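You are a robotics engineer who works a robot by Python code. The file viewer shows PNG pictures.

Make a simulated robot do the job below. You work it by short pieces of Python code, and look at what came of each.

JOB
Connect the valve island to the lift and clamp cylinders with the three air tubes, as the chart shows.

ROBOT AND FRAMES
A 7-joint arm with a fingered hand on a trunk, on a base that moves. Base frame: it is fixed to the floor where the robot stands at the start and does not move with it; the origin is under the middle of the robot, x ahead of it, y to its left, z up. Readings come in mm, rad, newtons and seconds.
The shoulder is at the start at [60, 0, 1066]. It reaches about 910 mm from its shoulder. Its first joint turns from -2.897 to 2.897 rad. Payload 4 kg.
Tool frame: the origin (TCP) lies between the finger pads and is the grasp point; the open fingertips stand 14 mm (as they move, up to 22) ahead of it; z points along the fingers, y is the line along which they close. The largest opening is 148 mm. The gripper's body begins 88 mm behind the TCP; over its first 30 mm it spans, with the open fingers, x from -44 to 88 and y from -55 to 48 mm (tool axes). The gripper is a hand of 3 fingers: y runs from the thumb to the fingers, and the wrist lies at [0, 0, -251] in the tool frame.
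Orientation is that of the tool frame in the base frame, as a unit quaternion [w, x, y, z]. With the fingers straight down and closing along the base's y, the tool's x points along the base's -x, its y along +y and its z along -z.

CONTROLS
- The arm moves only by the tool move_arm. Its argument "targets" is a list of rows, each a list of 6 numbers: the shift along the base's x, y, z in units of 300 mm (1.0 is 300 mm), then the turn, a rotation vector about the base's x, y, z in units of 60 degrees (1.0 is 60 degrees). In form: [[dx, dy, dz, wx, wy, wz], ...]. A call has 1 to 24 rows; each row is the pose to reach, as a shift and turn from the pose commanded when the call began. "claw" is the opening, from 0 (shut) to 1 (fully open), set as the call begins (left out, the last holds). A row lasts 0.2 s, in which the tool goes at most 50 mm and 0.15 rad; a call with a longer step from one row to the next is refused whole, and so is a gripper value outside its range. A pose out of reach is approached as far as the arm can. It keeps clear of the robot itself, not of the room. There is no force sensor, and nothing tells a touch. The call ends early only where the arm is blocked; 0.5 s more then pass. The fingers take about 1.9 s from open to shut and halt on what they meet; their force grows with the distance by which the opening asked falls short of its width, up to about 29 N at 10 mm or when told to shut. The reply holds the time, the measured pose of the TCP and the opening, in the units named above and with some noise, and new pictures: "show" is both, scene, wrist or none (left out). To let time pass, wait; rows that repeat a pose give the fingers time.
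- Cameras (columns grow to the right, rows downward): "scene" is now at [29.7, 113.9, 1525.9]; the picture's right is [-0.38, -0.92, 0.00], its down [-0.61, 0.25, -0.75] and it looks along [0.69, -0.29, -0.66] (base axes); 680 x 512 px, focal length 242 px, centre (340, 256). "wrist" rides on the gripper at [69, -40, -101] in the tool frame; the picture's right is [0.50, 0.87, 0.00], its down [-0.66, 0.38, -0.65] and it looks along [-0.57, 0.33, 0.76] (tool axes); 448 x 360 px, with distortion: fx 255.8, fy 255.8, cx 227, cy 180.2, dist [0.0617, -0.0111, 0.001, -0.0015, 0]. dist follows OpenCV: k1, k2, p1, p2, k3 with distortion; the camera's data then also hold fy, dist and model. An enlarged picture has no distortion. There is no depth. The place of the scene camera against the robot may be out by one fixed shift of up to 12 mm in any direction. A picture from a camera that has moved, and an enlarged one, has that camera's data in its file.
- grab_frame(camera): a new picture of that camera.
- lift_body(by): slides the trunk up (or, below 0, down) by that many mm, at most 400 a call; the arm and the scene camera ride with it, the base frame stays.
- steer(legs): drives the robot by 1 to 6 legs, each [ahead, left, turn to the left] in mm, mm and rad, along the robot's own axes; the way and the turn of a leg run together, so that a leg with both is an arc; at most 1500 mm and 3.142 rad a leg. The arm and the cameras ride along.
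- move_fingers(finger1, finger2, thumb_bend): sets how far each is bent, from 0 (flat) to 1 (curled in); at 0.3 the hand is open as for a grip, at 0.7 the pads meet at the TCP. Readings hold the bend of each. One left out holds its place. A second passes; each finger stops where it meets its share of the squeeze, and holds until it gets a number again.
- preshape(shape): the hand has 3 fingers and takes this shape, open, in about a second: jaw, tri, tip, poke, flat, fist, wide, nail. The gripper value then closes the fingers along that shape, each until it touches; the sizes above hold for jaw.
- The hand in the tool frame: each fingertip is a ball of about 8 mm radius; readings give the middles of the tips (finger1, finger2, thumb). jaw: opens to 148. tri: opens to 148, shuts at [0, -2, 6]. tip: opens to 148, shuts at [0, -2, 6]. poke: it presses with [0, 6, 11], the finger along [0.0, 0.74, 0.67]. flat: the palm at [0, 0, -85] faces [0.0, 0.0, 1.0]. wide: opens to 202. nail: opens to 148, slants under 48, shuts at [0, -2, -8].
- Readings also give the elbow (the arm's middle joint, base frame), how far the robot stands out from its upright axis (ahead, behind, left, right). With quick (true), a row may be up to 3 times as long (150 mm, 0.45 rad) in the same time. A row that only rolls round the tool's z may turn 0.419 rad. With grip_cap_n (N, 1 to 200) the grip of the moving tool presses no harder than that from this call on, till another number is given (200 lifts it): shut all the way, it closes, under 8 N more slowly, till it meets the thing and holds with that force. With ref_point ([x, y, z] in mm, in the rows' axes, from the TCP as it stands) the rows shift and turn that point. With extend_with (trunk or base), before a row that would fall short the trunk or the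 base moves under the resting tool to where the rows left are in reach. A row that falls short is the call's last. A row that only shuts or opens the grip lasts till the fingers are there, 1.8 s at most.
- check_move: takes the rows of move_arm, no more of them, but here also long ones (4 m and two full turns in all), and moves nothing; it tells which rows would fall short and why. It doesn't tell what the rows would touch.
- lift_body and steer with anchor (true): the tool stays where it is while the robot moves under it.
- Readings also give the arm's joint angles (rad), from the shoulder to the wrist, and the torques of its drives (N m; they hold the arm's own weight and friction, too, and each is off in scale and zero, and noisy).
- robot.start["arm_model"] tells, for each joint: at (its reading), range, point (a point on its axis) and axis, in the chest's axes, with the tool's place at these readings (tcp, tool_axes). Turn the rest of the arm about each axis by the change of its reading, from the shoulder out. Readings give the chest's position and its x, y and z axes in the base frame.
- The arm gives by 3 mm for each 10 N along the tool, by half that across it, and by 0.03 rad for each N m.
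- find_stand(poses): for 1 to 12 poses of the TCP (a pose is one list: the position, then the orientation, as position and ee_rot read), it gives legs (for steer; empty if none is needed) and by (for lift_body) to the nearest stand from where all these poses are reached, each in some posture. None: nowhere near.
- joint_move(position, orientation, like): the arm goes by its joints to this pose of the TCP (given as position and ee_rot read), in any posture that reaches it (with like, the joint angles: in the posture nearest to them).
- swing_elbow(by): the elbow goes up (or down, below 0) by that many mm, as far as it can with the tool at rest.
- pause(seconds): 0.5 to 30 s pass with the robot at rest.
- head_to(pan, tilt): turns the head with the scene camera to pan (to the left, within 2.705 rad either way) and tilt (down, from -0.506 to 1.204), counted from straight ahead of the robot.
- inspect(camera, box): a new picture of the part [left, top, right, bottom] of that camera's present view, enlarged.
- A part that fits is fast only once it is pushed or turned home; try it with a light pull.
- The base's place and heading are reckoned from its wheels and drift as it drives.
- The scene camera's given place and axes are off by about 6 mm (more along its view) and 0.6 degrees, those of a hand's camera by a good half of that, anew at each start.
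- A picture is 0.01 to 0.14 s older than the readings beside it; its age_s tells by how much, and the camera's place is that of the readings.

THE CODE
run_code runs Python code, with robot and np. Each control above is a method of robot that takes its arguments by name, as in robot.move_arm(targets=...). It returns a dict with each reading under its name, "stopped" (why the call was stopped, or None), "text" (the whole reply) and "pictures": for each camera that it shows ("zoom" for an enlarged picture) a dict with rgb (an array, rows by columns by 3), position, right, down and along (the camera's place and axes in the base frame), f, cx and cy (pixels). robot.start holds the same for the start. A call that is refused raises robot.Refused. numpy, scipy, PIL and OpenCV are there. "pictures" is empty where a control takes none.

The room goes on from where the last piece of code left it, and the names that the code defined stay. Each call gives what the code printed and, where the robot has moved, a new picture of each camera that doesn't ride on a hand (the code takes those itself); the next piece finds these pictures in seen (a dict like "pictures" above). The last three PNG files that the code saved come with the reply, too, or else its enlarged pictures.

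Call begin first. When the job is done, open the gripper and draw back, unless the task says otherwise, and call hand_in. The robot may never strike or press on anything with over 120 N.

Request:
begin()

```text
The code runs in /workdir/runs/start0.
time_s: 0.0
position: [183.1, -269.3, 1176.9]
ee_rot: [0.0, 0.0, 1.0, 0.0]
opening: 148.0
shape: jaw
bend: [0.3, 0.3, 0.3]
fingertips: [[71.5, 40.3, 5.3], [-70.9, 40.6, 7.0], [0.0, -81.9, 5.8]]
joint angles: [0.178, -0.286, -0.745, 1.798, -0.192, 1.557, -2.47]
joint torques: [0.22, -1.69, 0.82, -6.45, -0.09, -0.03, -0.03]
elbow: [-12.6, -11.9, 1397.3]
trunk travel left (down, up): [-501.0, 89.0]
robot x, y, heading: [-1.1, -0.4, -0.0]
stands out: [266.0, 285.0, 311.0, 361.0]
chest position: [-0.1, -0.1, 1065.9]
chest axes: [[1.0, 0.0, 0.0], [0.0, 1.0, 0.0], [0.0, 0.0, 1.0]]
head pan, tilt: [-0.391, 0.726]
at 0 s; pictures: scene
```

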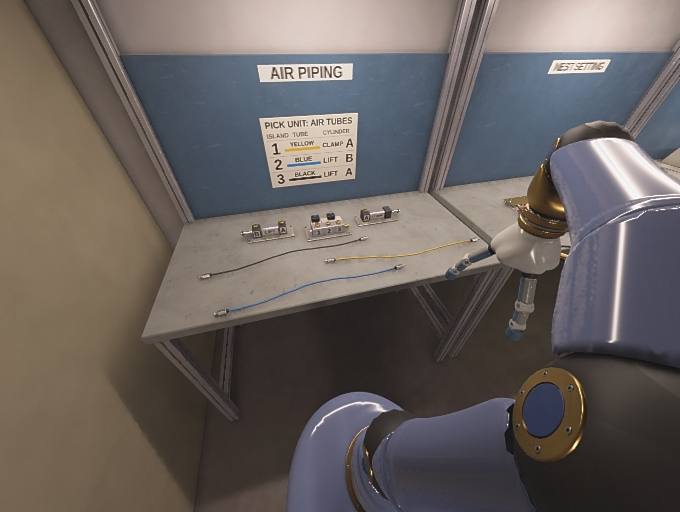

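```python
from PIL import Image
import json
print({k:v for k,v in robot.start.items() if k not in ('pictures','text')})
def save(p,name):
    Image.fromarray(np.asarray(p['rgb']).astype(np.uint8)).save(name)
r=robot.inspect(camera='scene',box=[250,105,370,195]); save(r['pictures']['zoom'],'a.png')
r=robot.inspect(camera='scene',box=[230,185,410,265]); save(r['pictures']['zoom'],'b.png')
r=robot.inspect(camera='scene',box=[180,180,500,340]); save(r['pictures']['zoom'],'c.png')
print({k:v for k,v in r['pictures']['zoom'].items() if k!='rgb'}, r['pictures']['zoom']['rgb'].shape)
```

```text
{'stopped': None, 'time_s': 0.0, 'position': [183.1, -269.3, 1176.9], 'ee_rot': [0.0, 0.0, 1.0, 0.0], 'opening': 148.0, 'shape': 'jaw', 'bend': [0.3, 0.3, 0.3], 'fingertips': [[71.5, 40.3, 5.3], [-70.9, 40.6, 7.0], [0.0, -81.9, 5.8]], 'joint angles': [0.178, -0.286, -0.745, 1.798, -0.192, 1.557, -2.47], 'joint torques': [0.22, -1.69, 0.82, -6.45, -0.09, -0.03, -0.03], 'elbow': [-12.6, -11.9, 1397.3], 'trunk travel left (down, up)': [-501.0, 89.0], 'robot x, y, heading': [-1.1, -0.4, -0.0], 'stands out': [266.0, 285.0, 311.0, 361.0], 'chest position': [-0.1, -0.1, 1065.9], 'chest axes': [[1.0, 0.0, 0.0], [0.0, 1.0, 0.0], [0.0, 0.0, 1.0]], 'head pan, tilt': [-0.391, 0.726], 'arm_model': {'at': [0.1775, -0.28606, -0.74508, 1.79717, -0.19251, 1.55753, -2.46999], 'range': [[-2.86234, 2.86234], [-1.46608, 2.05949], [-2.56563, 2.56563], [0.03491, 2.56563], [-2.86234, 2.86234], [-2.00713, 2.00713], [-3.00197, 3.00197]], 'point': [[60.0, 0.0, -161.7], [60.1, 0.0, 0.2], [32.0, 5.0, 97.1], [-12.4, -12.2, 330.7], [46.8, -97.9, 365.1], [183.6, -270.1, 362.2], [183.6, -270.0, 292.2]], 'axis': [[0.0, 0.0, -1.0], [0.1765, 0.9843, 0.0], [-0.2777, 0.0498, 0.9594], [0.77, 0.6087, 0.1913], [0.6221, -0.7828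, -0.0133], [0.7829, 0.6222, 0.0], [0.0, 0.0, -1.0]], 'slides': [False, False, False, False, False, False, False], 'tcp': [183.6, -270.0, 111.5], 'tool_axes': [[-1.0, 0.0001, 0.0], [0.0001, 1.0, 0.0], [0.0, 0.0, -1.0]]}}
{'position': array([  29.7,  113.9, 1525.9]), 'right': array([-0.3817, -0.9243,  0.    ]), 'down': array([-0.6142,  0.2537, -0.7473]), 'along': array([ 0.6907, -0.2853, -0.6645]), 'f': 513.6, 'cx': 340.0, 'cy': 247.5, 'age_s': 0.127} (512, 680, 3)
at 0 s; pictures: a.png, b.png, c.png
```

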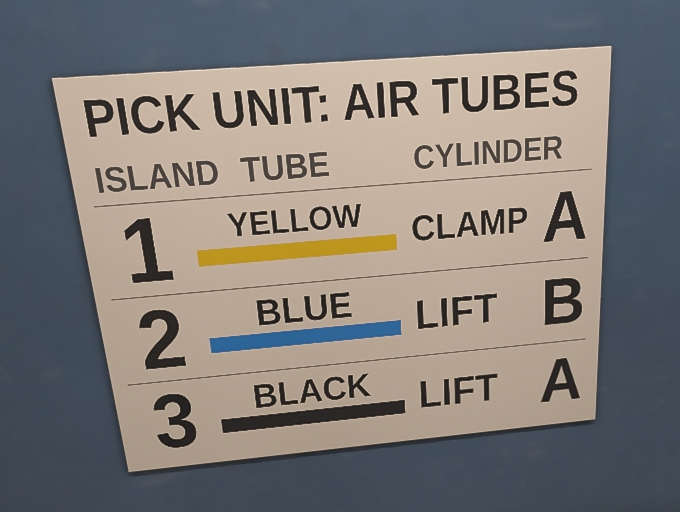

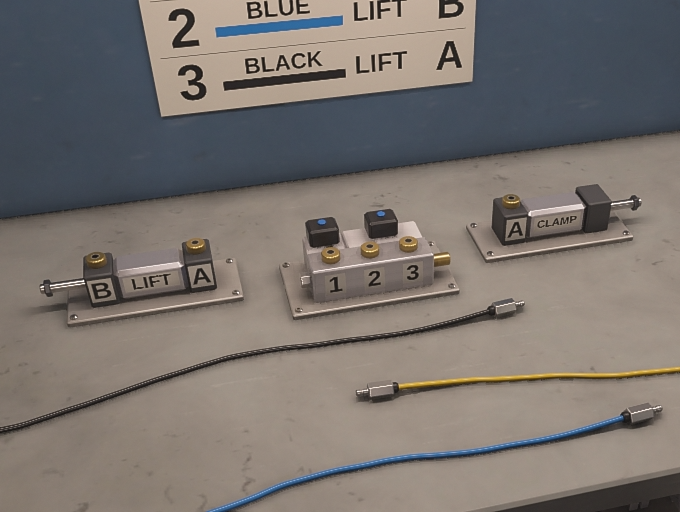

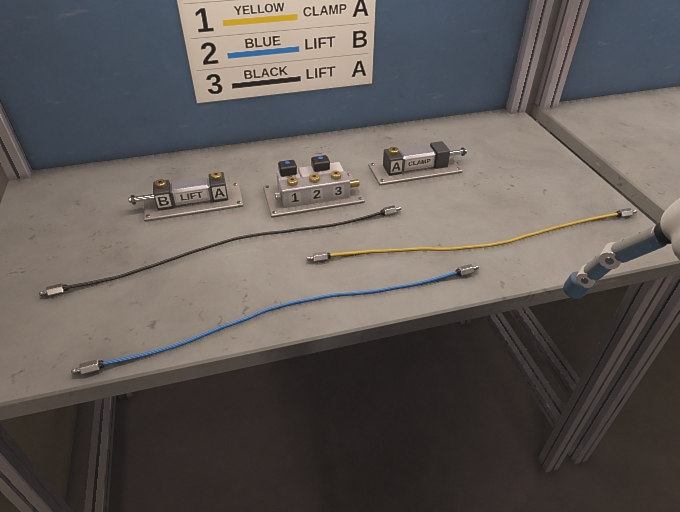

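```python
r=robot.inspect(camera='scene',box=[300,203,356,245]); save(r['pictures']['zoom'],'a.png')
r=robot.inspect(camera='scene',box=[200,295,250,330]); save(r['pictures']['zoom'],'b.png')
r=robot.grab_frame(camera='wrist'); save(r['pictures']['wrist'],'c.png')
print({k:v for k,v in r['pictures']['wrist'].items() if k!='rgb'})
print(r['text'])
```

```text
{'position': array([ 116.2, -310.1, 1278.1]), 'right': array([-5.006e-01,  8.657e-01, -6.000e-04]), 'down': array([0.6542, 0.3787, 0.6548]), 'along': array([ 0.567 ,  0.3273, -0.7559]), 'f': 255.8, 'cx': 227.0, 'cy': 180.2, 'fy': 255.8, 'dist': array([ 0.0617, -0.0111,  0.001 , -0.0015,  0.    ]), 'model': 'radial', 'age_s': 0.11}
taken
at 0 s; pictures: a.png, b.png, c.png
```

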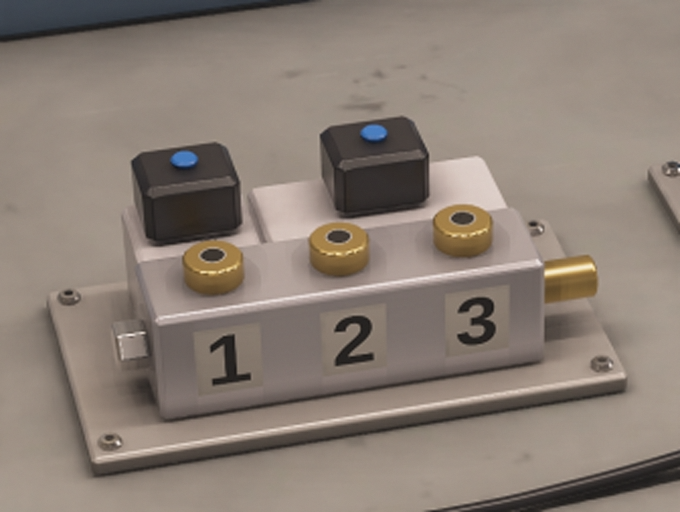

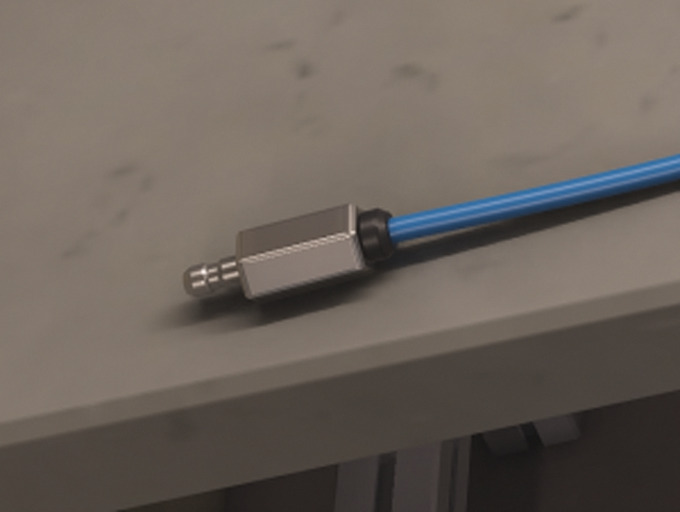

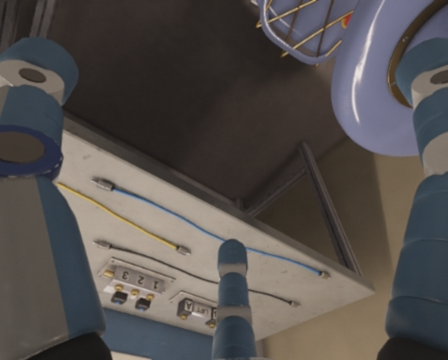

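```python
import cv2
from scipy.spatial.transform import Rotation as Rot
np.set_printoptions(precision=2,suppress=True,linewidth=150)
def ray(p,u,v):
    x=(u-p['cx'])/p['f']; y=(v-p['cy'])/p.get('fy',p['f'])
    if p.get('dist') is not None:
        K=np.array([[p['f'],0,p['cx']],[0,p.get('fy',p['f']),p['cy']],[0,0,1]])
        q=cv2.undistortPoints(np.array([[[u,v]]],float),K,np.array(p['dist'],float))[0,0]; x,y=q
    d=np.array(p['right'])*x+np.array(p['down'])*y+np.array(p['along'])
    return np.array(p['position'],float), d/np.linalg.norm(d)
def onz(p,u,v,z):
    o,d=ray(p,u,v); return o+d*(z-o[2])/d[2]
def tri(obs):
    A=np.zeros((3,3));b=np.zeros(3);rs=[ray(*o) for o in obs]
    for o,d in rs:
        M=np.eye(3)-np.outer(d,d);A+=M;b+=M@o
    X=np.linalg.solve(A,b)
    return X,np.array([np.linalg.norm(np.cross(X-o,d)) for o,d in rs])
def proj(p,X):
    d=np.asarray(X,float)-p['position']; x=d@p['right']/(d@p['along']); y=d@p['down']/(d@p['along'])
    if p.get('dist') is not None:
        k1,k2,p1,p2,k3=p['dist']; r2=x*x+y*y; s=1+k1*r2+k2*r2*r2
        x,y=x*s+2*p1*x*y+p2*(r2+2*x*x), y*s+p1*(r2+2*y*y)+2*p2*x*y
    return np.array([p['cx']+p['f']*x,p['cy']+p.get('fy',p['f'])*y])
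W0=r['pictures']['wrist']; S0=robot.start['pictures']['scene']
for n,a,b in [('blueL',(221,313),(324,274)),('blueR',(399,267),(103,184)),('yelL',(330,260),(183,250)),('blkL',(205,276),(294,303)),('blkR',(363,239),(102,244)),('corner',(141,337),(375,290))]:
    print(n,tri([(S0,*a),(W0,*b)]))
```

```text
blueL (array([587.2 , 289.38, 883.58]), array([2.39, 2.39]))
blueR (array([ 563.59, -354.43,  869.82]), array([0.89, 0.89]))
yelL (array([ 689.95, -116.18,  880.85]), array([2.44, 2.44]))
blkL (array([781.14, 337.06, 882.71]), array([2.68, 2.68]))
blkR (array([ 779.29, -306.42,  869.05]), array([0.58, 0.58]))
corner (array([592.55, 512.89, 872.98]), array([5.69, 5.69]))
at 0 s; pictures: none, as the robot has not moved
```

```python
for n,a,z in [('corner',(141,337),865),('frontR',(495,256),865),('backL',(185,222),865),('backR',(428,191),865),('p1',(317.5,224),915),('p2',(327.8,222.4),915),('p3',(338,221),915),('liftB',(255,225),910),('liftA',(281.6,221.5),910),('clampA',(365.3,209.5),910),('yelR',(474,240),873),('yelL',(330,260),873),('blueL',(221,313),873),('blueR',(399,267),873),('blkL',(205,276),873),('blkR',(363,239),873)]:
    print(n,onz(S0,*a,z))
print(S0['position'],S0['right'],S0['down'],S0['along'],S0['f'])
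```

```text
corner [606.95 518.94 865.  ]
frontR [ 473.2  -759.39  865.  ]
backL [1237.04  434.98  865.  ]
backR [1051.86 -869.98  865.  ]
p1 [ 901.99 -137.61  915.  ]
p2 [ 896.39 -184.58  915.  ]
p3 [ 889.35 -231.36  915.  ]
liftB [1008.5   121.71  910.  ]
liftA [990.92   5.5  910.  ]
clampA [ 939.14 -395.71  910.  ]
yelR [ 581.44 -750.79  873.  ]
yelL [ 701.37 -120.36  873.  ]
blueL [599.54 292.21 873.  ]
blueR [ 562.08 -352.87  873.  ]
blkL [796.52 340.38 873.  ]
blkR [ 773.97 -303.38  873.  ]
[  29.7  113.9 1525.9] [-0.38 -0.92  0.  ] [-0.61  0.25 -0.75] [ 0.69 -0.29 -0.66] 241.7
at 0 s; pictures: none, as the robot has not moved
```

```python
def brief(r):
    print('t',r['time_s'],'pos',r['position'],'q',r['ee_rot'],'open',r['opening'],'bend',r['bend'],'tips',r['fingertips'],'stop',r['stopped'])
for sh in ['jaw','tri','tip','nail']:
    r=robot.preshape(shape=sh); print(sh); brief(r)
    for c in [0.4,0.25,0.15,0.1,0.0]:
        r=robot.move_arm(targets=[[0]*6],claw=c); print(c,r['opening'],r['bend'],r['fingertips'])
print(r['text'])
```

```text
jaw
t 0.9 pos [183.1, -269.3, 1176.9] q [0.0, 0.0, 1.0, 0.0] open 148.0 bend [0.3, 0.3, 0.3] tips [[71.5, 40.3, 5.3], [-70.9, 40.6, 7.0], [0.0, -81.9, 5.8]] stop None
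0.4 59.3 [0.54, 0.54, 0.54] [[31.5, 19.2, 6.2], [-31.5, 20.1, 6.4], [-0.2, -38.8, 5.7]]
0.25 35.5 [0.63, 0.63, 0.6] [[18.8, 10.8, 4.1], [-18.7, 10.8, 4.4], [0.5, -23.6, 5.0]]
0.15 19.5 [0.67, 0.67, 0.65] [[12.1, 7.4, 4.5], [-11.9, 6.4, 4.2], [0.1, -15.7, 5.2]]
0.1 13.8 [0.68, 0.68, 0.66] [[10.9, 5.6, 5.7], [-10.6, 6.3, 5.1], [-0.4, -13.1, 4.6]]
0.0 0.3 [0.7, 0.7, 0.7] [[6.5, 4.0, 5.9], [-6.5, 4.7, 5.7], [0.2, -5.4, 6.7]]
tri
t 8.5 pos [183.1, -269.3, 1176.9] q [0.0, 0.0, 1.0, 0.0] open 139.6 bend [0.32, 0.32, 0.32] tips [[67.1, 37.8, 8.0], [-67.3, 37.7, 7.9], [-0.1, -76.0, 9.2]] stop None
0.4 58.7 [0.55, 0.55, 0.54] [[31.4, 18.4, 4.4], [-31.7, 18.0, 5.0], [0.3, -38.1, 5.7]]
0.25 35.4 [0.61, 0.61, 0.6] [[20.9, 12.2, 5.9], [-21.4, 11.3, 5.8], [0.2, -25.0, 5.9]]
0.15 21.4 [0.66, 0.66, 0.64] [[14.3, 7.4, 5.1], [-13.1, 8.4, 4.8], [0.0, -18.3, 4.8]]
0.1 14.7 [0.69, 0.69, 0.66] [[10.4, 6.0, 3.8], [-10.5, 6.8, 3.9], [-0.1, -13.8, 4.6]]
0.0 0.0 [0.71, 0.71, 0.7] [[4.7, 3.5, 4.7], [-5.6, 2.9, 6.1], [-0.7, -5.8, 6.3]]
tip
t 16.2 pos [183.1, -269.3, 1176.9] q [0.0, 0.0, 1.0, 0.0] open 139.4 bend [0.31, 0.31, 0.32] tips [[68.0, 39.3, 7.5], [-67.9, 39.9, 7.4], [0.1, -78.4, 8.5]] stop None
0.4 57.8 [0.55, 0.55, 0.54] [[31.2, 17.8, 6.1], [-30.8, 18.1, 6.1], [0.7, -37.2, 6.9]]
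0.25 36.5 [0.61, 0.61, 0.6] [[21.9, 12.5, 5.9], [-20.9, 12.8, 6.3], [0.2, -26.0, 5.9]]
0.15 22.8 [0.67, 0.67, 0.65] [[13.7, 8.1, 4.1], [-13.8, 7.9, 3.8], [0.1, -15.1, 3.6]]
0.1 15.5 [0.68, 0.68, 0.66] [[11.7, 5.9, 4.0], [-11.0, 5.8, 3.9], [0.8, -13.5, 4.8]]
0.0 0.0 [0.71, 0.71, 0.7] [[4.8, 3.8, 6.3], [-4.9, 4.0, 6.1], [0.3, -5.0, 6.1]]
nail
t 24.2 pos [183.1, -269.3, 1176.9] q [0.0, 0.0, 1.0, 0.0] open 139.7 bend [0.32, 0.32, 0.32] tips [[66.6, 38.5, 7.7], [-66.6, 38.3, 7.9], [0.1, -78.3, 7.1]] stop None
0.4 59.3 [0.59, 0.59, 0.49] [[27.9, 16.3, -2.5], [-29.0, 16.7, -1.4], [0.1, -34.7, -1.1]]
0.25 33.6 [0.7, 0.7, 0.55] [[17.9, 10.1, -11.6], [-17.9, 10.0, -10.2], [0.7, -22.4, -9.7]]
0.15 21.4 [0.71, 0.71, 0.57] [[15.1, 9.3, -9.2], [-15.3, 8.9, -9.6], [-0.2, -17.9, -9.7]]
0.1 14.1 [0.72, 0.72, 0.59] [[13.1, 7.0, -8.9], [-11.8, 6.9, -9.1], [0.2, -15.2, -9.2]]
0.0 0.0 [0.75, 0.75, 0.64] [[6.0, 2.9, -7.6], [-6.1, 3.4, -8.0], [0.1, -6.4, -8.9]]
time_s: 31.4
position: [183.1, -269.3, 1176.9]
ee_rot: [0.0, 0.0, 1.0, 0.0]
opening: 0.0
shape: nail
bend: [0.75, 0.75, 0.64]
fingertips: [[6.0, 2.9, -7.6], [-6.1, 3.4, -8.0], [0.1, -6.4, -8.9]]
joint angles: [0.178, -0.286, -0.745, 1.798, -0.192, 1.557, -2.47]
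joint torques: [0.36, -1.87, 0.91, -6.39, -0.04, -0.06, 0.0]
elbow: [-11.7, -13.5, 1396.8]
joints allow a turn about the tool's z of: [5.76, -1.222]
trunk travel left (down, up): [-501.0, 89.0]
robot x, y, heading: [-1.1, -0.4, -0.0]
stands out: [261.0, 285.0, 311.0, 332.0]
chest position: [-0.1, -0.1, 1065.9]
chest axes: [[1.0, 0.0, 0.0], [0.0, 1.0, 0.0], [0.0, 0.0, 1.0]]
head pan, tilt: [-0.391, 0.726]
at 31 s; pictures: scene
```

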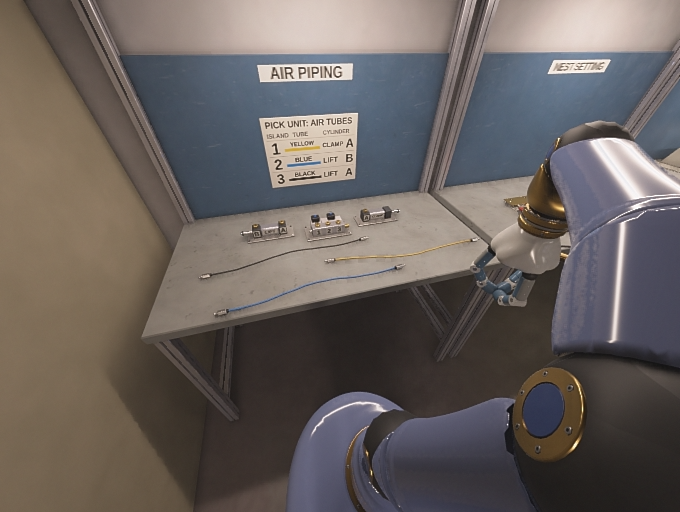

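```python
r=robot.preshape(shape='jaw')
r=robot.move_arm(targets=[[0]*6],claw=0.22); brief(r)
z=robot.inspect(camera='scene',box=[440,200,590,330]); save(z['pictures']['zoom'],'a.png')
z=robot.grab_frame(camera='wrist'); 
Image.fromarray(z['pictures']['wrist']['rgb']).resize((896,720),Image.LANCZOS).save('b.png')
```

```text
t 34.9 pos [183.1, -269.3, 1176.9] q [0.0, 0.0, 1.0, 0.0] open 30.2 bend [0.65, 0.65, 0.61] tips [[15.1, 9.1, 4.5], [-15.9, 9.6, 3.4], [-0.2, -22.5, 4.9]] stop None
at 35 s; pictures: scene, a.png, b.png
```

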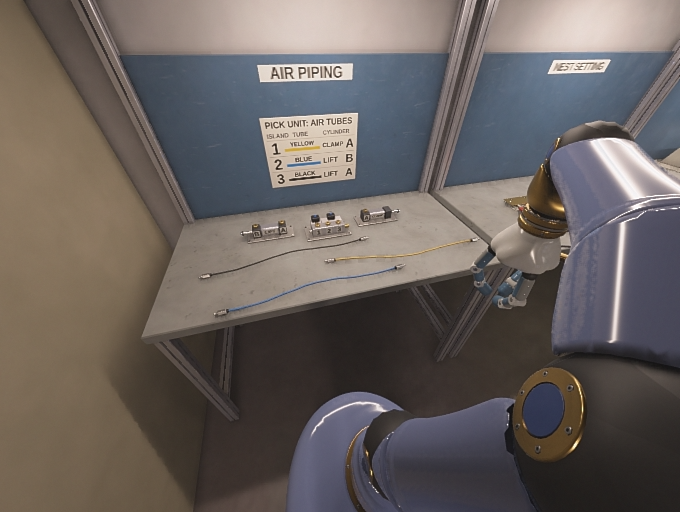

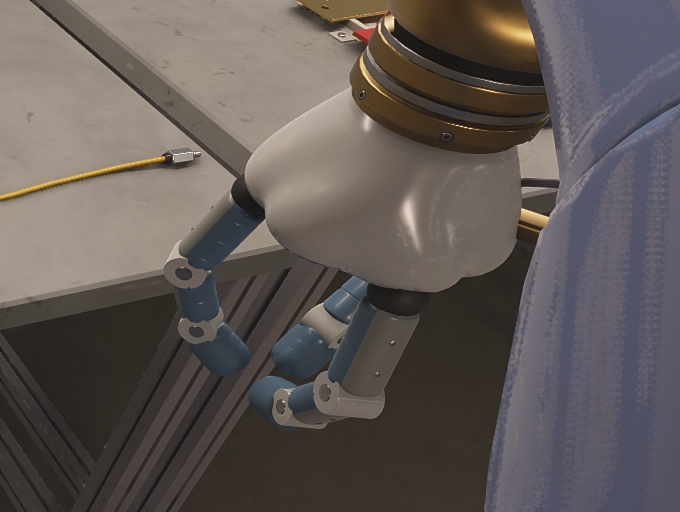

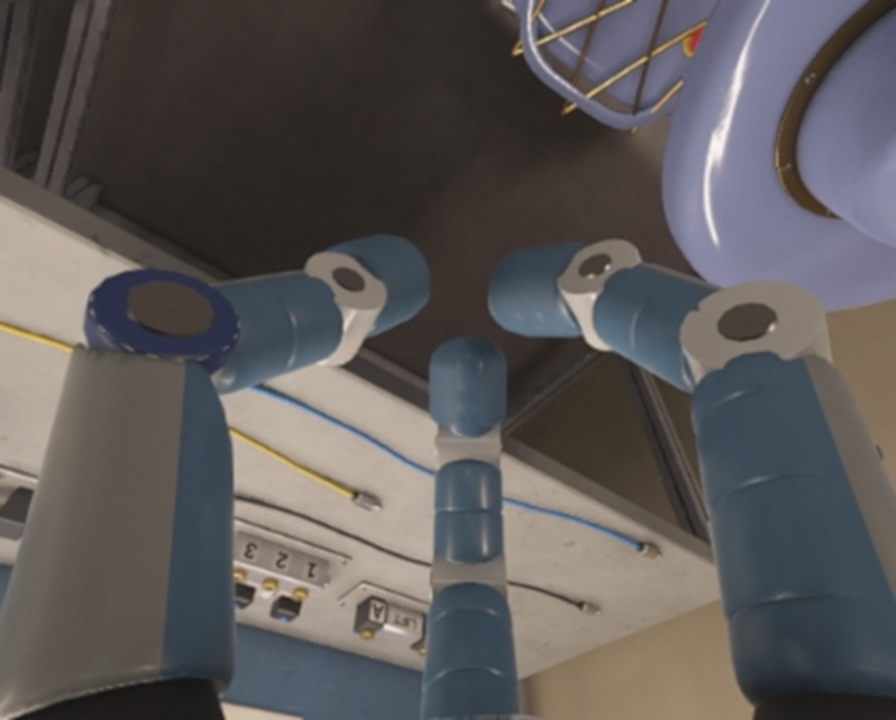

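```python
ST={'r':r}
def q2R(q): return Rot.from_quat([q[1],q[2],q[3],q[0]]).as_matrix()
def R2q(R):
    q=Rot.from_matrix(R).as_quat(); return [float(q[3]),float(q[0]),float(q[1]),float(q[2])]
def upd(r):
    ST['r']=r; return r
def pose():
    r=ST['r']; return np.array(r['position'],float), q2R(r['ee_rot'])
def info(r=None):
    r=r or ST['r']; R=q2R(r['ee_rot'])
    print('t',r['time_s'],'pos',r['position'],'x',R[:,0].round(3).tolist(),'z',R[:,2].round(3).tolist(),'open',r['opening'],'stop',r['stopped'])
    print('  J',r['joint angles'],'elbow',r['elbow'],'base',r['robot x, y, heading'],'chestz',r['chest position'][2])
r=upd(robot.move_arm(targets=[[0]*6],claw=0.6))
r=upd(robot.steer(legs=[[160,0,-0.104]])); info(); print(r['text'])
```

```text
t 38.0 pos [322.3, -296.2, 1177.3] x [-0.995, 0.102, 0.002] z [-0.002, 0.0, -1.0] open 88.7 stop None
  J [0.178, -0.286, -0.745, 1.798, -0.192, 1.557, -2.47] elbow [153.3, -19.9, 1397.5] base [166.6, -9.7, -0.103] chestz 1065.5
time_s: 38.0
position: [322.3, -296.2, 1177.3]
ee_rot: [-0.001, 0.051, 0.999, 0.0]
opening: 88.7
shape: jaw
bend: [0.46, 0.46, 0.46]
fingertips: [[45.5, 26.1, 6.4], [-45.4, 25.3, 5.7], [0.0, -51.4, 5.5]]
joint angles: [0.178, -0.286, -0.745, 1.798, -0.192, 1.557, -2.47]
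joint torques: [0.27, -2.1, 0.99, -6.29, -0.11, -0.05, 0.02]
elbow: [153.3, -19.9, 1397.5]
trunk travel left (down, up): [-501.0, 89.0]
robot x, y, heading: [166.6, -9.7, -0.103]
stands out: [261.0, 316.0, 311.0, 350.0]
chest position: [166.6, -9.2, 1065.5]
chest axes: [[0.9949, -0.1004, -0.0002], [0.1004, 0.9949, -0.0002], [0.0002, 0.0001, 1.0]]
head pan, tilt: [-0.391, 0.728]
at 38 s; pictures: scene
```

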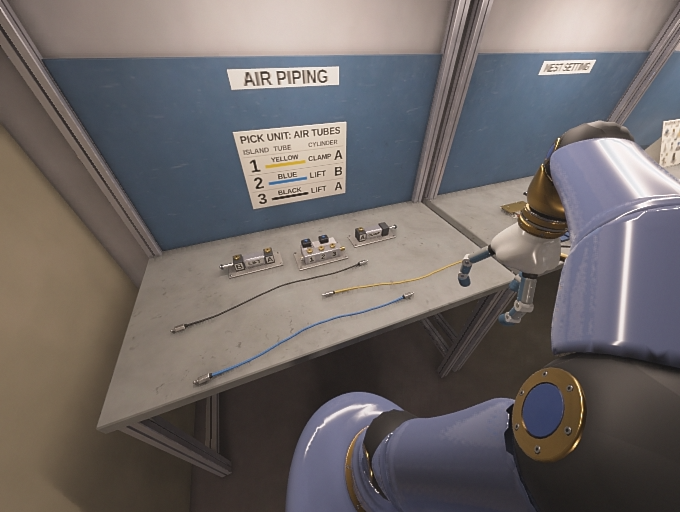

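```python
def mkR(x,z):
    z=np.array(z,float);z/=np.linalg.norm(z);x=np.array(x,float);x-=z*(x@z);x/=np.linalg.norm(x)
    return np.column_stack([x,np.cross(z,x),z])
def Rz(deg): return Rot.from_euler('z',deg,degrees=True).as_matrix()
def rows_for(way,step=40,rstep=0.12,start=None):
    p0,R0=start or pose(); rows=[]; pa,Ra=p0,R0
    for pb,Rb in way:
        pb=np.array(pb,float); rv=Rot.from_matrix(Rb@Ra.T).as_rotvec()
        n=max(1,int(np.ceil(max(np.linalg.norm(pb-pa)/step,np.linalg.norm(rv)/rstep))))
        for i in range(1,n+1):
            p=pa+(pb-pa)*i/n; R=Rot.from_rotvec(rv*i/n).as_matrix()@Ra
            rows.append((p,R))
        pa,Ra=pb,Rb
    return rows
def rel(rows,p0,R0):
    return [list(map(float,np.r_[(p-p0)/300,Rot.from_matrix(R@R0.T).as_rotvec()/(np.pi/3)])) for p,R in rows]
def chk(way):
    p0,R0=pose(); rr=robot.check_move(targets=rel([(np.array(p,float),R) for p,R in way],p0,R0)); print(rr['text']); return rr
Rl=mkR([0,-1,0],[0,0,-1])
chk([([500,-200,1150],mkR([-1,-0.5,0],[0,0,-1])),([700,-120,1050],Rl),([700,-120,880],Rl),([700,-120,1000],Rl),([800,-130,1050],mkR([0,0,1],[0.5,-0.5,-0.3])),([900,-138,935],mkR([0,0,1],[1,-0.1,-0.2]))])
for P,R in [([700,-120,880],Rl),([900,-138,935],mkR([0,0,1],[1,-0.1,-0.2])),([1008,122,935],mkR([0,0,1],[1,-0.1,-0.2])),([940,-396,935],mkR([0,0,1],[1,-0.1,-0.2])),([581,-750,880],mkR([0,1,0],[0,0,-1]))]:
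    print(robot.find_stand(poses=[list(P)+R2q(R)])['text'])
```

```text
would fall short: row 6 (row 6: the arm is stretched; short by 111.0 mm and 4.102 rad; another posture of the arm reaches the last pose; with extend_with the robot looks for a place from which the rows are in reach)
fingertips at the last pose, as now bent (base frame): [[911.0, -165.0, 978.0], [893.0, -163.0, 890.0], [910.0, -87.0, 934.0]]
legs: []
by: 0.0
legs: []
by: 0.0
legs: [[75.0, 0.0, 0.0]]
by: 0.0
legs: [[75.0, 0.0, 0.0]]
by: 0.0
legs: [[75.0, -300.0, 0.0]]
by: 0.0
at 38 s; pictures: scene
```

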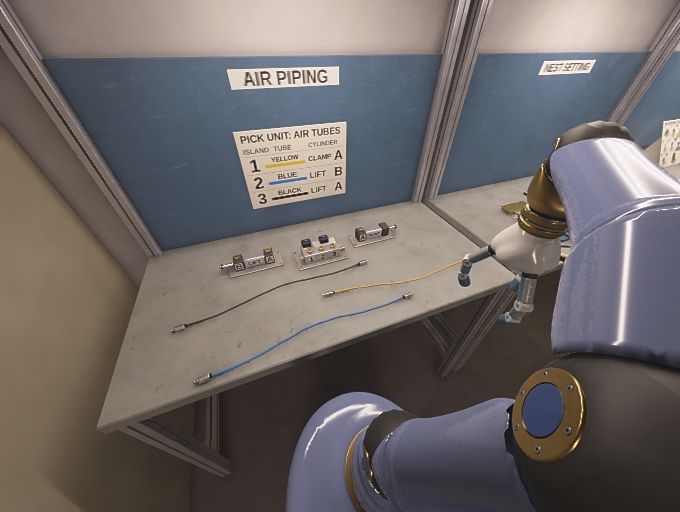

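```python
from scipy.optimize import least_squares
AM=robot.start['arm_model']; A_at=np.array(AM['at']);A_rg=np.array(AM['range']);A_pt=np.array(AM['point']);A_ax=np.array(AM['axis']);A_ax/=np.linalg.norm(A_ax,axis=1)[:,None]
A_tcp=np.array(AM['tcp']);A_R=np.array(AM['tool_axes']).T
def chest():
    r=ST['r']; return np.array(r['chest position'],float), np.array(r['chest axes'],float).T
def fk(q,ch=None,full=False):
    cp,cR=ch or chest()
    R=cR.copy();t=cp.copy();pts=[];axs=[]
    for i in range(7):
        pts.append(R@A_pt[i]+t);axs.append(R@A_ax[i])
        Ri=Rot.from_rotvec(A_ax[i]*(q[i]-A_at[i])).as_matrix()
        t=R@(A_pt[i]-Ri@A_pt[i])+t;R=R@Ri
    if full: return R@A_tcp+t,R@A_R,np.array(pts),np.array(axs)
    return R@A_tcp+t,R@A_R
print(chest())
q=np.array(ST['r']['joint angles']); print(fk(q),pose())
cp,cR=chest(); print(fk(q,(cp,cR.T)))
```

```text
(array([ 166.6,   -9.2, 1065.5]), array([[ 0.99,  0.1 ,  0.  ],
       [-0.1 ,  0.99,  0.  ],
       [-0.  , -0.  ,  1.  ]]))
(array([ 322.19, -296.15, 1176.75]), array([[-0.99,  0.1 ,  0.  ],
       [ 0.1 ,  0.99,  0.  ],
       [ 0.  ,  0.  , -1.  ]])) (array([ 322.3, -296.2, 1177.3]), array([[-0.99,  0.1 , -0.  ],
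       [ 0.1 ,  0.99,  0.  ],
       [ 0.  , -0.  , -1.  ]]))
(array([ 376.35, -259.32, 1176.74]), array([[-0.99, -0.1 ,  0.  ],
       [-0.1 ,  0.99,  0.  ],
       [-0.  ,  0.  , -1.  ]]))
at 38 s; pictures: none, as the robot has not moved
```

```python
def jac(q,ch):
    p,R,pts,axs=fk(q,ch,True)
    return p,R,np.vstack([np.cross(axs,p-pts).T/300,axs.T]),pts
def ik(pt,Rt,q0,ch=None,it=80,center=0.0):
    ch=ch or chest(); q=np.array(q0,float)
    for k in range(it):
        p,R,J,pts=jac(q,ch)
        e=np.r_[(np.array(pt)-p)/300,Rot.from_matrix(Rt@R.T).as_rotvec()]
        n=np.linalg.norm(e)
        if n<1e-4 and (center==0 or k>10): break
        if n>0.3: e=e*0.3/n
        Jp=J.T@np.linalg.inv(J@J.T+1e-4*np.eye(6))
        dq=Jp@e
        if center and k<10:
            mid=A_rg.mean(1);h=(A_rg[:,1]-A_rg[:,0])/2
            g=-((q-mid)/h)**5
            dq+=center*(np.eye(7)-Jp@J)@g
        q=np.clip(q+dq,A_rg[:,0],A_rg[:,1])
    return q,n,pts
def postures(pt,Rt,ch=None,n=40,minelb=1000):
    rng=np.random.default_rng(0);out=[]
    for i in range(n):
        q,e,pts=ik(pt,Rt,rng.uniform(A_rg[:,0],A_rg[:,1])*0.8,ch)
        if e<1e-3 and pts[3][2]>minelb: out.append((q,pts))
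    out.sort(key=lambda t:-t[1][3][2])
    return out
H=Rz(-6)
for nm,P,R in [('pickL',[700,-120,880],Rl),('pickR',[562,-353,880],mkR([0,1,0],[0,0,-1])),('ins',[900,-138,935],mkR([0,0,1],[1,-0.1,-0.15]))]:
    print(nm)
    for q,pts in postures(P,R)[:12]: print(q,pts[3],pts[5])
```

```text
pickL
[ 0.22  0.61  0.13  1.7  -0.1   0.83  3.  ] [ 439.18  -79.69 1321.02] [ 700.07 -120.08 1130.7 ]
[ 0.22  0.61  0.13  1.7  -0.1   0.83  3.  ] [ 439.18  -79.69 1321.02] [ 700.07 -120.08 1130.7 ]
[ 0.22  0.61  0.13  1.7  -0.1   0.83  3.  ] [ 439.18  -79.69 1321.02] [ 700.07 -120.08 1130.7 ]
[ 0.38  0.63  0.36  1.71  2.86 -0.85 -0.  ] [ 433.16 -109.14 1316.8 ] [ 699.92 -119.95 1130.7 ]
[ 0.38  0.63  0.36  1.71  2.86 -0.85 -0.  ] [ 433.16 -109.14 1316.8 ] [ 699.92 -119.95 1130.7 ]
[ 0.38  0.63  0.36  1.71  2.86 -0.85 -0.  ] [ 433.16 -109.14 1316.8 ] [ 699.92 -119.95 1130.7 ]
[-0.15  0.63 -0.36  1.71 -2.86 -0.85 -0.43] [ 453.48  -17.31 1316.79] [ 699.95 -119.92 1130.7 ]
[-0.15  0.63 -0.36  1.71 -2.86 -0.85 -0.43] [ 453.48  -17.31 1316.79] [ 699.95 -119.92 1130.7 ]
[-0.15  0.63 -0.36  1.71 -2.86 -0.85 -0.43] [ 453.48  -17.31 1316.79] [ 699.95 -119.92 1130.7 ]
[-0.16  0.64 -0.38  1.7   0.29  0.86  2.7 ] [ 454.15  -14.99 1316.19] [ 700.04 -120.09 1130.7 ]
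[ 2.84 -0.68  2.57  1.7   0.46  0.89  2.58] [ 461.24   12.25 1307.82] [ 700.03 -120.12 1130.7 ]
[ 0.55  0.69  0.59  1.7  -0.47  0.9  -3.  ] [ 427.4  -141.67 1307.03] [ 700.08 -120.06 1130.7 ]
pickR
[ 0.67  0.58 -0.02  1.74  0.02  0.81 -0.8 ] [ 380.66 -166.65 1326.3 ] [ 562.   -353.11 1130.7 ]
[ 0.5   0.6  -0.25  1.74  0.19  0.82 -0.94] [ 401.57 -146.29 1324.09] [ 561.99 -353.11 1130.7 ]
[ 0.41  0.61 -0.36  1.74 -2.86 -0.84  2.13] [ 412.66 -135.66 1321.5 ] [ 562.01 -352.91 1130.7 ]
[ 0.34  0.63 -0.47  1.74  0.36  0.85 -1.07] [ 423.57 -125.65 1317.81] [ 561.98 -353.11 1130.7 ]
[ 1.06  0.64  0.49  1.74 -0.38  0.86 -0.49] [ 333.4  -215.43 1316.93] [ 562.04 -353.1  1130.7 ]
[ 1.08  0.65  0.53  1.74  2.73 -0.86  2.67] [ 330.16 -218.79 1315.59] [ 561.96 -352.92 1130.7 ]
[ 1.11  0.66  0.57  1.74  2.7  -0.87  2.7 ] [ 325.69 -223.65 1313.39] [ 561.95 -352.92 1130.7 ]
[ 1.18  0.69  0.67  1.74 -0.53  0.9  -0.38] [ 316.03 -234.47 1307.67] [ 562.05 -353.1  1130.7 ]
[-1.86 -0.75 -2.31  1.74 -0.67  0.95 -0.28] [ 299.25 -253.51 1294.8 ] [ 562.06 -353.09 1130.7 ]
[ 1.32  0.78  0.89  1.74 -0.72  0.98 -0.24] [ 292.88 -261.12 1288.81] [ 562.06 -353.09 1130.7 ]
[ 1.35  0.81  0.94  1.74 -0.77  1.   -0.21] [ 287.03 -268.14 1282.55] [ 562.06 -353.09 1130.7 ]
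[ 1.36  0.82  0.96  1.74  2.36 -1.01  2.94] [ 285.48 -269.86 1280.96] [ 561.93 -352.93 1130.7 ]
ins
[-0.04  0.88 -0.2   1.88 -0.13 -1.05  1.78] [ 506.94  -40.57 1253.51] [ 653.3  -113.38  972.1 ]
[-0.19  0.91 -0.4   1.88 -0.11 -1.06  1.93] [ 513.64   -2.71 1244.45] [ 653.28 -113.37  972.11]
[-0.44  1.04 -0.71  1.88 -0.08 -1.09  2.2 ] [ 521.52   62.19 1212.43] [ 653.28 -113.33  972.13]
[ 0.72  1.07  0.77  1.88 -0.17 -0.94  0.97] [ 453.95 -224.16 1204.27] [ 653.27 -113.43  972.04]
[-2.41 -1.07 -2.37  1.88 -0.17 -0.94  0.97] [ 453.57 -224.7  1203.67] [ 653.28 -113.43  972.04]
[ 2.65 -1.09  2.34  1.88 -0.06 -1.09  2.29] [ 522.53   80.19 1198.74] [ 653.3  -113.32  972.11]
[ 0.77  1.11  0.83  1.88 -0.17 -0.93  0.91] [ 449.03 -235.74 1193.94] [ 653.28 -113.43  972.03]
[ 0.8   1.14  0.87  1.88 -0.16 -0.92  0.85] [ 445.08 -244.48 1185.1 ] [ 653.28 -113.43  972.03]
[ 2.4  -1.47  1.92  1.88  0.02 -1.1   2.8 ] [ 516.16  158.06 1088.19] [ 653.31 -113.28  972.11]
[ 2.4  -1.47  1.92  1.88  0.02 -1.1   2.8 ] [ 516.16  158.06 1088.19] [ 653.31 -113.28  972.11]
[ 2.4  -1.47  1.92  1.88  0.02 -1.1   2.8 ] [ 516.16  158.06 1088.19] [ 653.31 -113.28  972.1 ]
[ 1.01  1.54  1.28  1.88 -0.11 -0.86  0.26] [ 405.89 -302.34 1066.98] [ 653.27 -113.42  971.97]
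at 38 s; pictures: none, as the robot has not moved
```

```python
def go(way,step=40,rstep=0.12,claw=None,check=True,verbose=True,**kw):
    rows=rows_for(way,step,rstep)
    p0,R0=pose(); r=None
    if check:
        rr=robot.check_move(targets=rel(rows if len(rows)<=24 else [rows[int(i)] for i in np.linspace(0,len(rows)-1,24).round()],p0,R0))
        if 'would fall short' in rr['text']:
            print('CHECK:',rr['text']); return None
    for i in range(0,len(rows),24):
        a=dict(targets=rel(rows[i:i+24],p0,R0),**kw)
        if claw is not None and i==0: a['claw']=claw
        r=upd(robot.move_arm(**a))
        if r['stopped']: print('STOPPED',r['stopped']); break
        p0,R0=rows[min(i+23,len(rows)-1)]
    if verbose: info()
    return r
def wshot(name=None,box=None,scale=2):
    if box is None:
        p=robot.grab_frame(camera='wrist')['pictures']['wrist']
        if name: Image.fromarray(p['rgb']).resize((448*scale,360*scale),Image.LANCZOS).save(name)
    else:
        p=robot.inspect(camera='wrist',box=[float(b) for b in box])['pictures']['zoom']
        if name: save(p,name)
    p['tcp']=pose(); return p
def sshot(name=None,box=None):
    p=robot.inspect(camera='scene',box=[float(b) for b in box])['pictures']['zoom']
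    if name: save(p,name)
    p['tcp']=pose(); return p
Rv=mkR([-1,0.3,0],[0,0,-1])
go([([600,-200,1100],Rv),([620,-160,1000],Rv)],claw=1.0)
w1=wshot('a.png')
```

```text
t 41.2 pos [621.4, -160.7, 999.8] x [-0.959, 0.285, -0.005] z [0.007, 0.003, -1.0] open 147.5 stop None
  J [-0.063, 0.281, -0.377, 1.833, 0.124, 1.045, -1.745] elbow [349.6, -32.8, 1379.2] base [166.2, -9.6, -0.103] chestz 1065.5
at 41 s; pictures: scene, a.png
```

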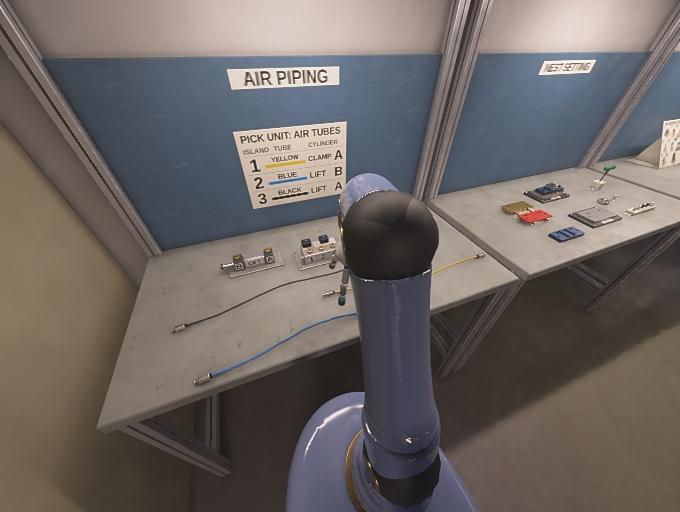

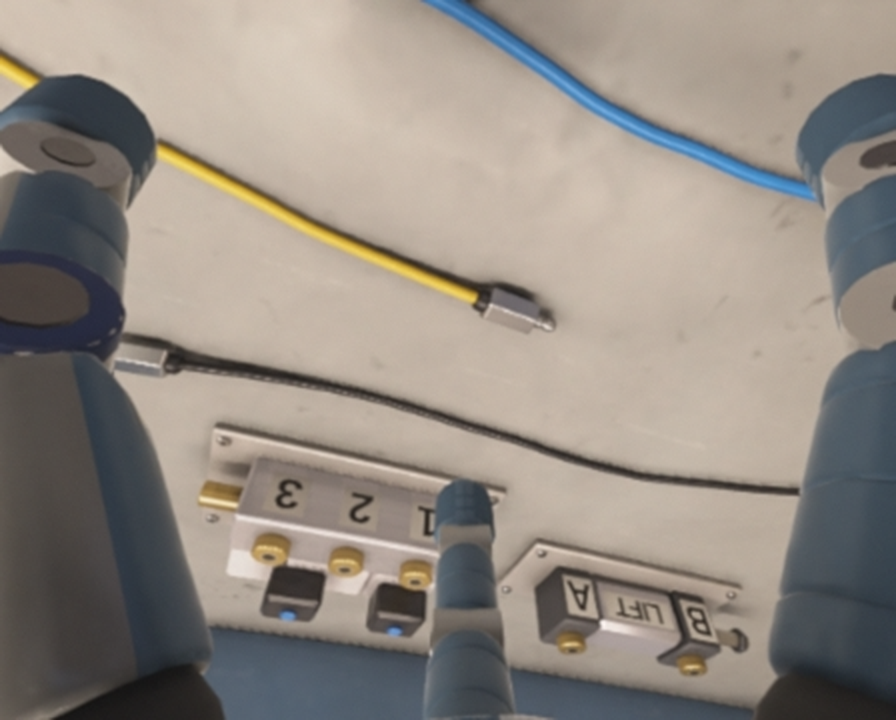

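```python
z1=wshot('a.png',[220,125,295,185])
go([([700,-100,960],mkR([-1,0.8,0],[0,0,-1]))])
w2=wshot('b.png')
u=proj(w2,[700,-122,877]);print(u)
z2=wshot('c.png',[u[0]-50,u[1]-40,u[0]+50,u[1]+40])
print({k:v for k,v in z2.items() if k!='rgb'},z2['rgb'].shape)
```

```text
t 42.7 pos [699.0, -100.2, 960.7] x [-0.781, 0.624, 0.006] z [-0.009, -0.001, -1.0] open 147.5 stop None
  J [-0.201, 0.503, -0.372, 1.639, 0.199, 1.045, -1.227] elbow [415.9, -10.6, 1348.2] base [166.2, -9.7, -0.103] chestz 1065.5
[199.06 104.97]
{'position': array([ 621.1,  -87.6, 1062.4]), 'right': array([ 0.15,  0.99, -0.01]), 'down': array([ 0.75, -0.11,  0.65]), 'along': array([ 0.64, -0.1 , -0.76]), 'f': 1153.4, 'cx': 348.4, 'cy': 514.9, 'age_s': 0.126, 'tcp': (array([ 699. , -100.2,  960.7]), array([[-0.78,  0.62, -0.01],
       [ 0.62,  0.78, -0.  ],
       [ 0.01, -0.01, -1.  ]]))} (358, 448, 3)
at 43 s; pictures: scene, a.png, b.png, c.png
```

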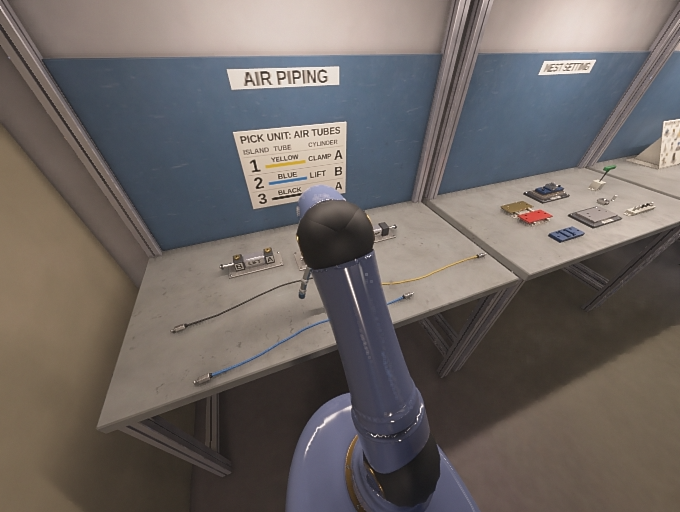

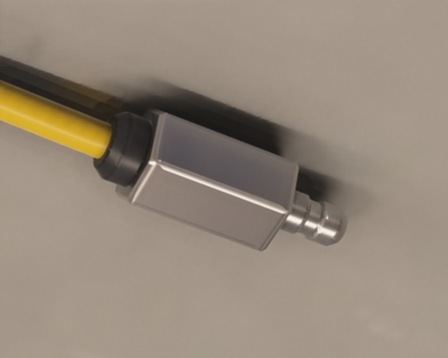

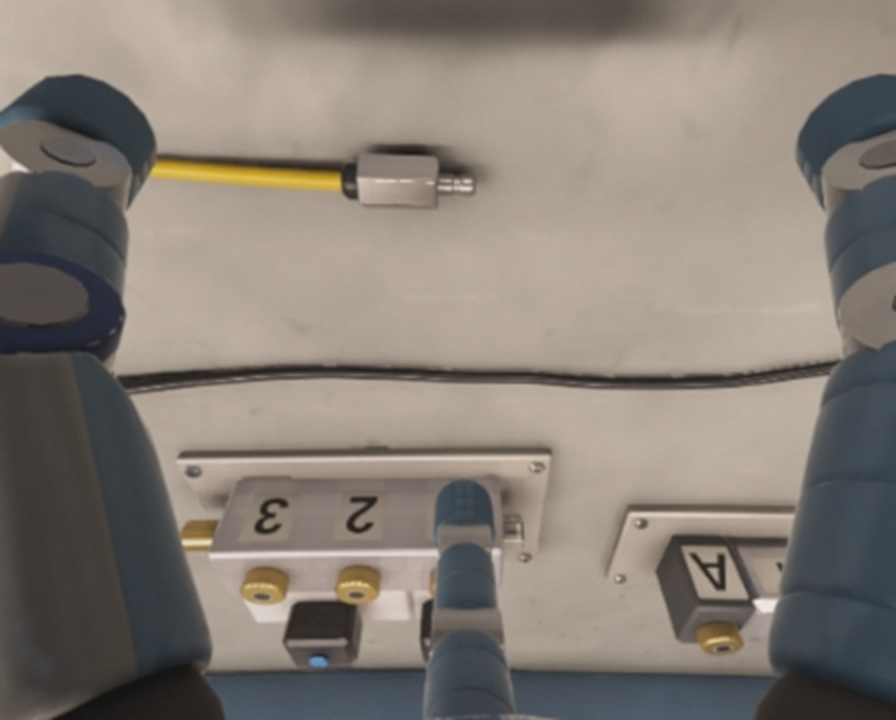

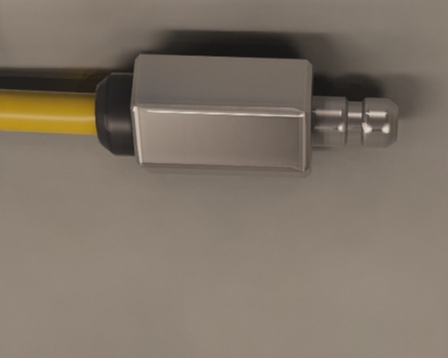

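```python
F={}
for n,a,b in [('p3',(269,557),(263,596)),('p2',(344,568),(357,595)),('btn3',(288,616),(318,661)),('liftA',(571,648),(721,649)),('scrFR',(223,440),(194,471))]:
    X,e=tri([(w1,a[0]/2-.25,a[1]/2-.25),(w2,b[0]/2-.25,b[1]/2-.25)]);F[n]=X;print(n,X,e)
print(tri([(z1,342,229),(z2,398,123)]))
print(tri([(z1,158,161),(z2,135,108)]),tri([(z1,287,212),(z2,305,112)]),tri([(z1,133,203),(z2,138,165)]),tri([(z1,263,249),(z2,306,171)]))
print(tri([(z1,162,112),(z2,136,55)]),tri([(z1,298,165),(z2,309,60)]))
go([([800,-170,1040],mkR([-1,0.8,0],[0,0,-1]))])
w3=wshot('a.png')
u=proj(w3,F['p2']);print(u)
z3=wshot('b.png',[u[0]-37,u[1]-30,u[0]+38,u[1]+30])
```

```text
p3 [ 855.8  -218.13  943.36] [0.33 0.33]
p2 [ 862.92 -173.42  942.54] [0.93 0.93]
btn3 [ 900.65 -202.02  957.04] [0.23 0.23]
liftA [940.5    7.98 945.29] [1.24 1.24]
scrFR [ 824.26 -261.27  887.65] [0.35 0.35]
(array([689.81, -91.25, 889.78]), array([0.18, 0.18]))
(array([ 678.61, -128.23,  897.71]), array([0.39, 0.39])) (array([ 683.45, -104.34,  897.06]), array([0., 0.])) (array([ 686.83, -129.98,  898.53]), array([0.23, 0.23])) (array([ 692.17, -105.65,  896.83]), array([0.25, 0.25]))
(array([ 674.14, -128.15,  889.65]), array([0.05, 0.05])) (array([ 678.66, -103.15,  889.83]), array([0.03, 0.03]))
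t 44.0 pos [799.1, -169.9, 1040.1] x [-0.782, 0.623, 0.001] z [0.001, 0.002, -1.0] open 147.5 stop None
  J [0.016, 0.836, -0.372, 0.805, 0.274, 1.539, -1.278] elbow [496.2, -59.5, 1265.9] base [166.2, -9.6, -0.101] chestz 1066.0
[232.61 156.27]
at 44 s; pictures: scene, a.png, b.png
```

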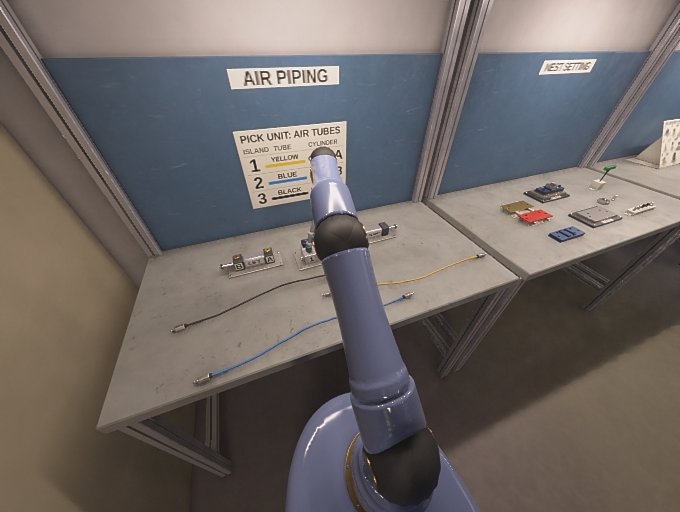

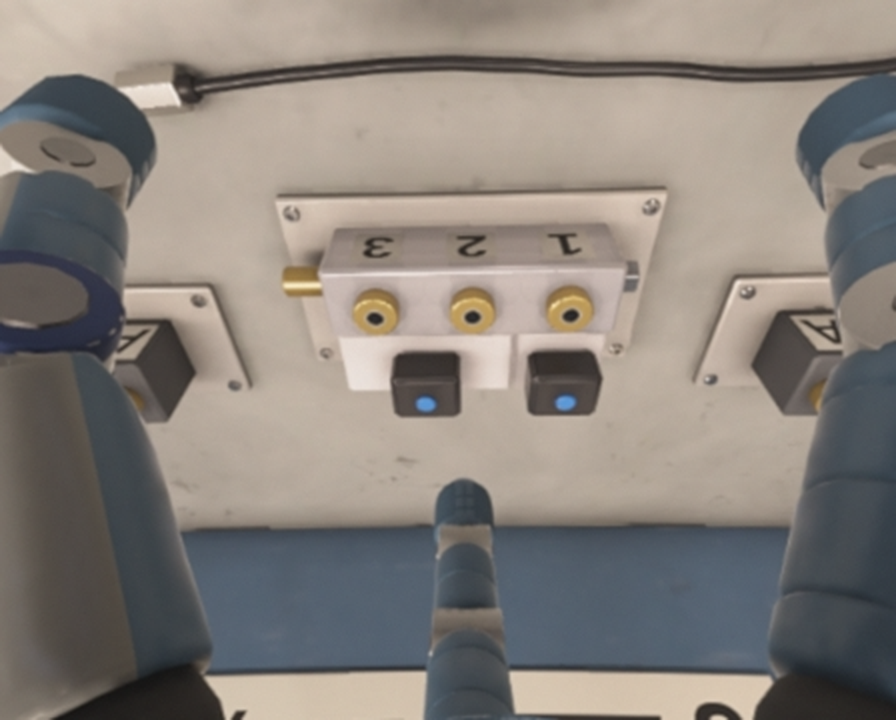

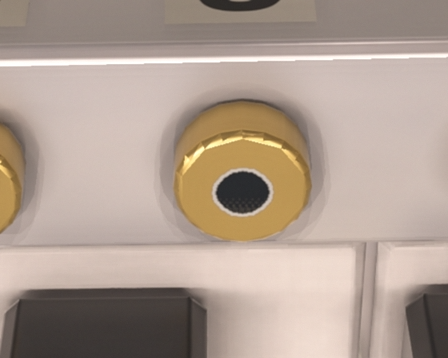

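```python
def tocam_tool(p):
    P,R=p['tcp']; q=dict(p); q['position']=R.T@(p['position']-P)
    for k in('right','down','along'): q[k]=R.T@p[k]
    return q
wt=tocam_tool(w3); print([wt[k].round(4).tolist() for k in('position','right','down','along')])
def onplane(p,u,v,n,d):
    o,dd=ray(p,u,v); return o+dd*(d-n@o)/(n@dd)
n1=np.array([0.5,-0.866,0]);e1=np.array([0.866,0.5,0]); nt=np.array([1,0,0.]);et=np.array([0,-1,0.])
for nm,uv,n,e,d in [('f1 dist',(595,265),n1,e1,9),('f1 mid',(747,321),n1,e1,10),('f1 tip',(522,292),n1,e1,0),('f1 tipend',(490,292),n1,e1,0),('th dist',(348,279),nt,et,9),('th mid',(168,308),nt,et,10),('th tip',(398,272),nt,et,0),('th end',(430,275),nt,et,0)]:
    X=onplane(wt,uv[0]/2,uv[1]/2,n,d);print(nm,'r',round(X@e,1),'z',round(X[2],1))
go([([700,-120,1050],mkR([-1,0.8,0],[0,0,-1]))])
r=upd(robot.move_fingers(finger1=0.69,finger2=0.69,thumb_bend=0.58));brief(r)
wa=wshot('a.png')
r=upd(robot.preshape(shape='tip'));r=upd(robot.move_arm(targets=[[0]*6],claw=0.12));brief(r)
wb=wshot('b.png')
r=upd(robot.preshape(shape='poke'));brief(r)
wc=wshot('c.png')
```

```text
[[68.0543, -38.3624, -101.5277], [0.4986, 0.8669, 0.0006], [-0.6562, 0.3779, -0.6532], [-0.5665, 0.3252, 0.7572]]
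f1 dist r 37.7 z -13.4
f1 mid r 53.3 z -43.6
f1 tip r 19.7 z 2.9
f1 tipend r 11.4 z 9.3
th dist r 29.3 z -11.6
th mid r 52.5 z -39.8
th tip r 16.2 z 15.1
th end r 7.0 z 21.2
t 45.0 pos [700.4, -120.9, 1048.9] x [-0.781, 0.624, -0.002] z [0.005, 0.002, -1.0] open 147.5 stop None
  J [-0.166, 0.426, -0.393, 1.471, 0.169, 1.271, -1.243] elbow [394.7, -18.2, 1359.7] base [166.2, -9.7, -0.103] chestz 1066.5
t 46.2 pos [700.5, -121.0, 1048.9] q [0.0, 0.33, 0.944, 0.002] open 38.8 bend [0.61, 0.61, 0.57] tips [[18.3, 11.1, 8.6], [-18.8, 10.6, 8.4], [0.1, -39.8, 9.2]] stop None
t 49.8 pos [700.5, -121.0, 1048.9] q [0.0, 0.33, 0.944, 0.002] open 19.1 bend [0.69, 0.69, 0.64] tips [[10.3, 6.3, 4.5], [-11.8, 6.3, 4.1], [-0.5, -16.2, 5.3]] stop None
t 51.4 pos [700.5, -121.0, 1049.0] q [0.0, 0.33, 0.944, 0.002] open 0.0 bend [0.78, 0.78, 0.93] tips [[14.9, 8.7, -29.5], [-15.8, 8.9, -31.3], [-0.5, 3.9, 4.7]] stop None
at 51 s; pictures: scene, a.png, b.png, c.png
```

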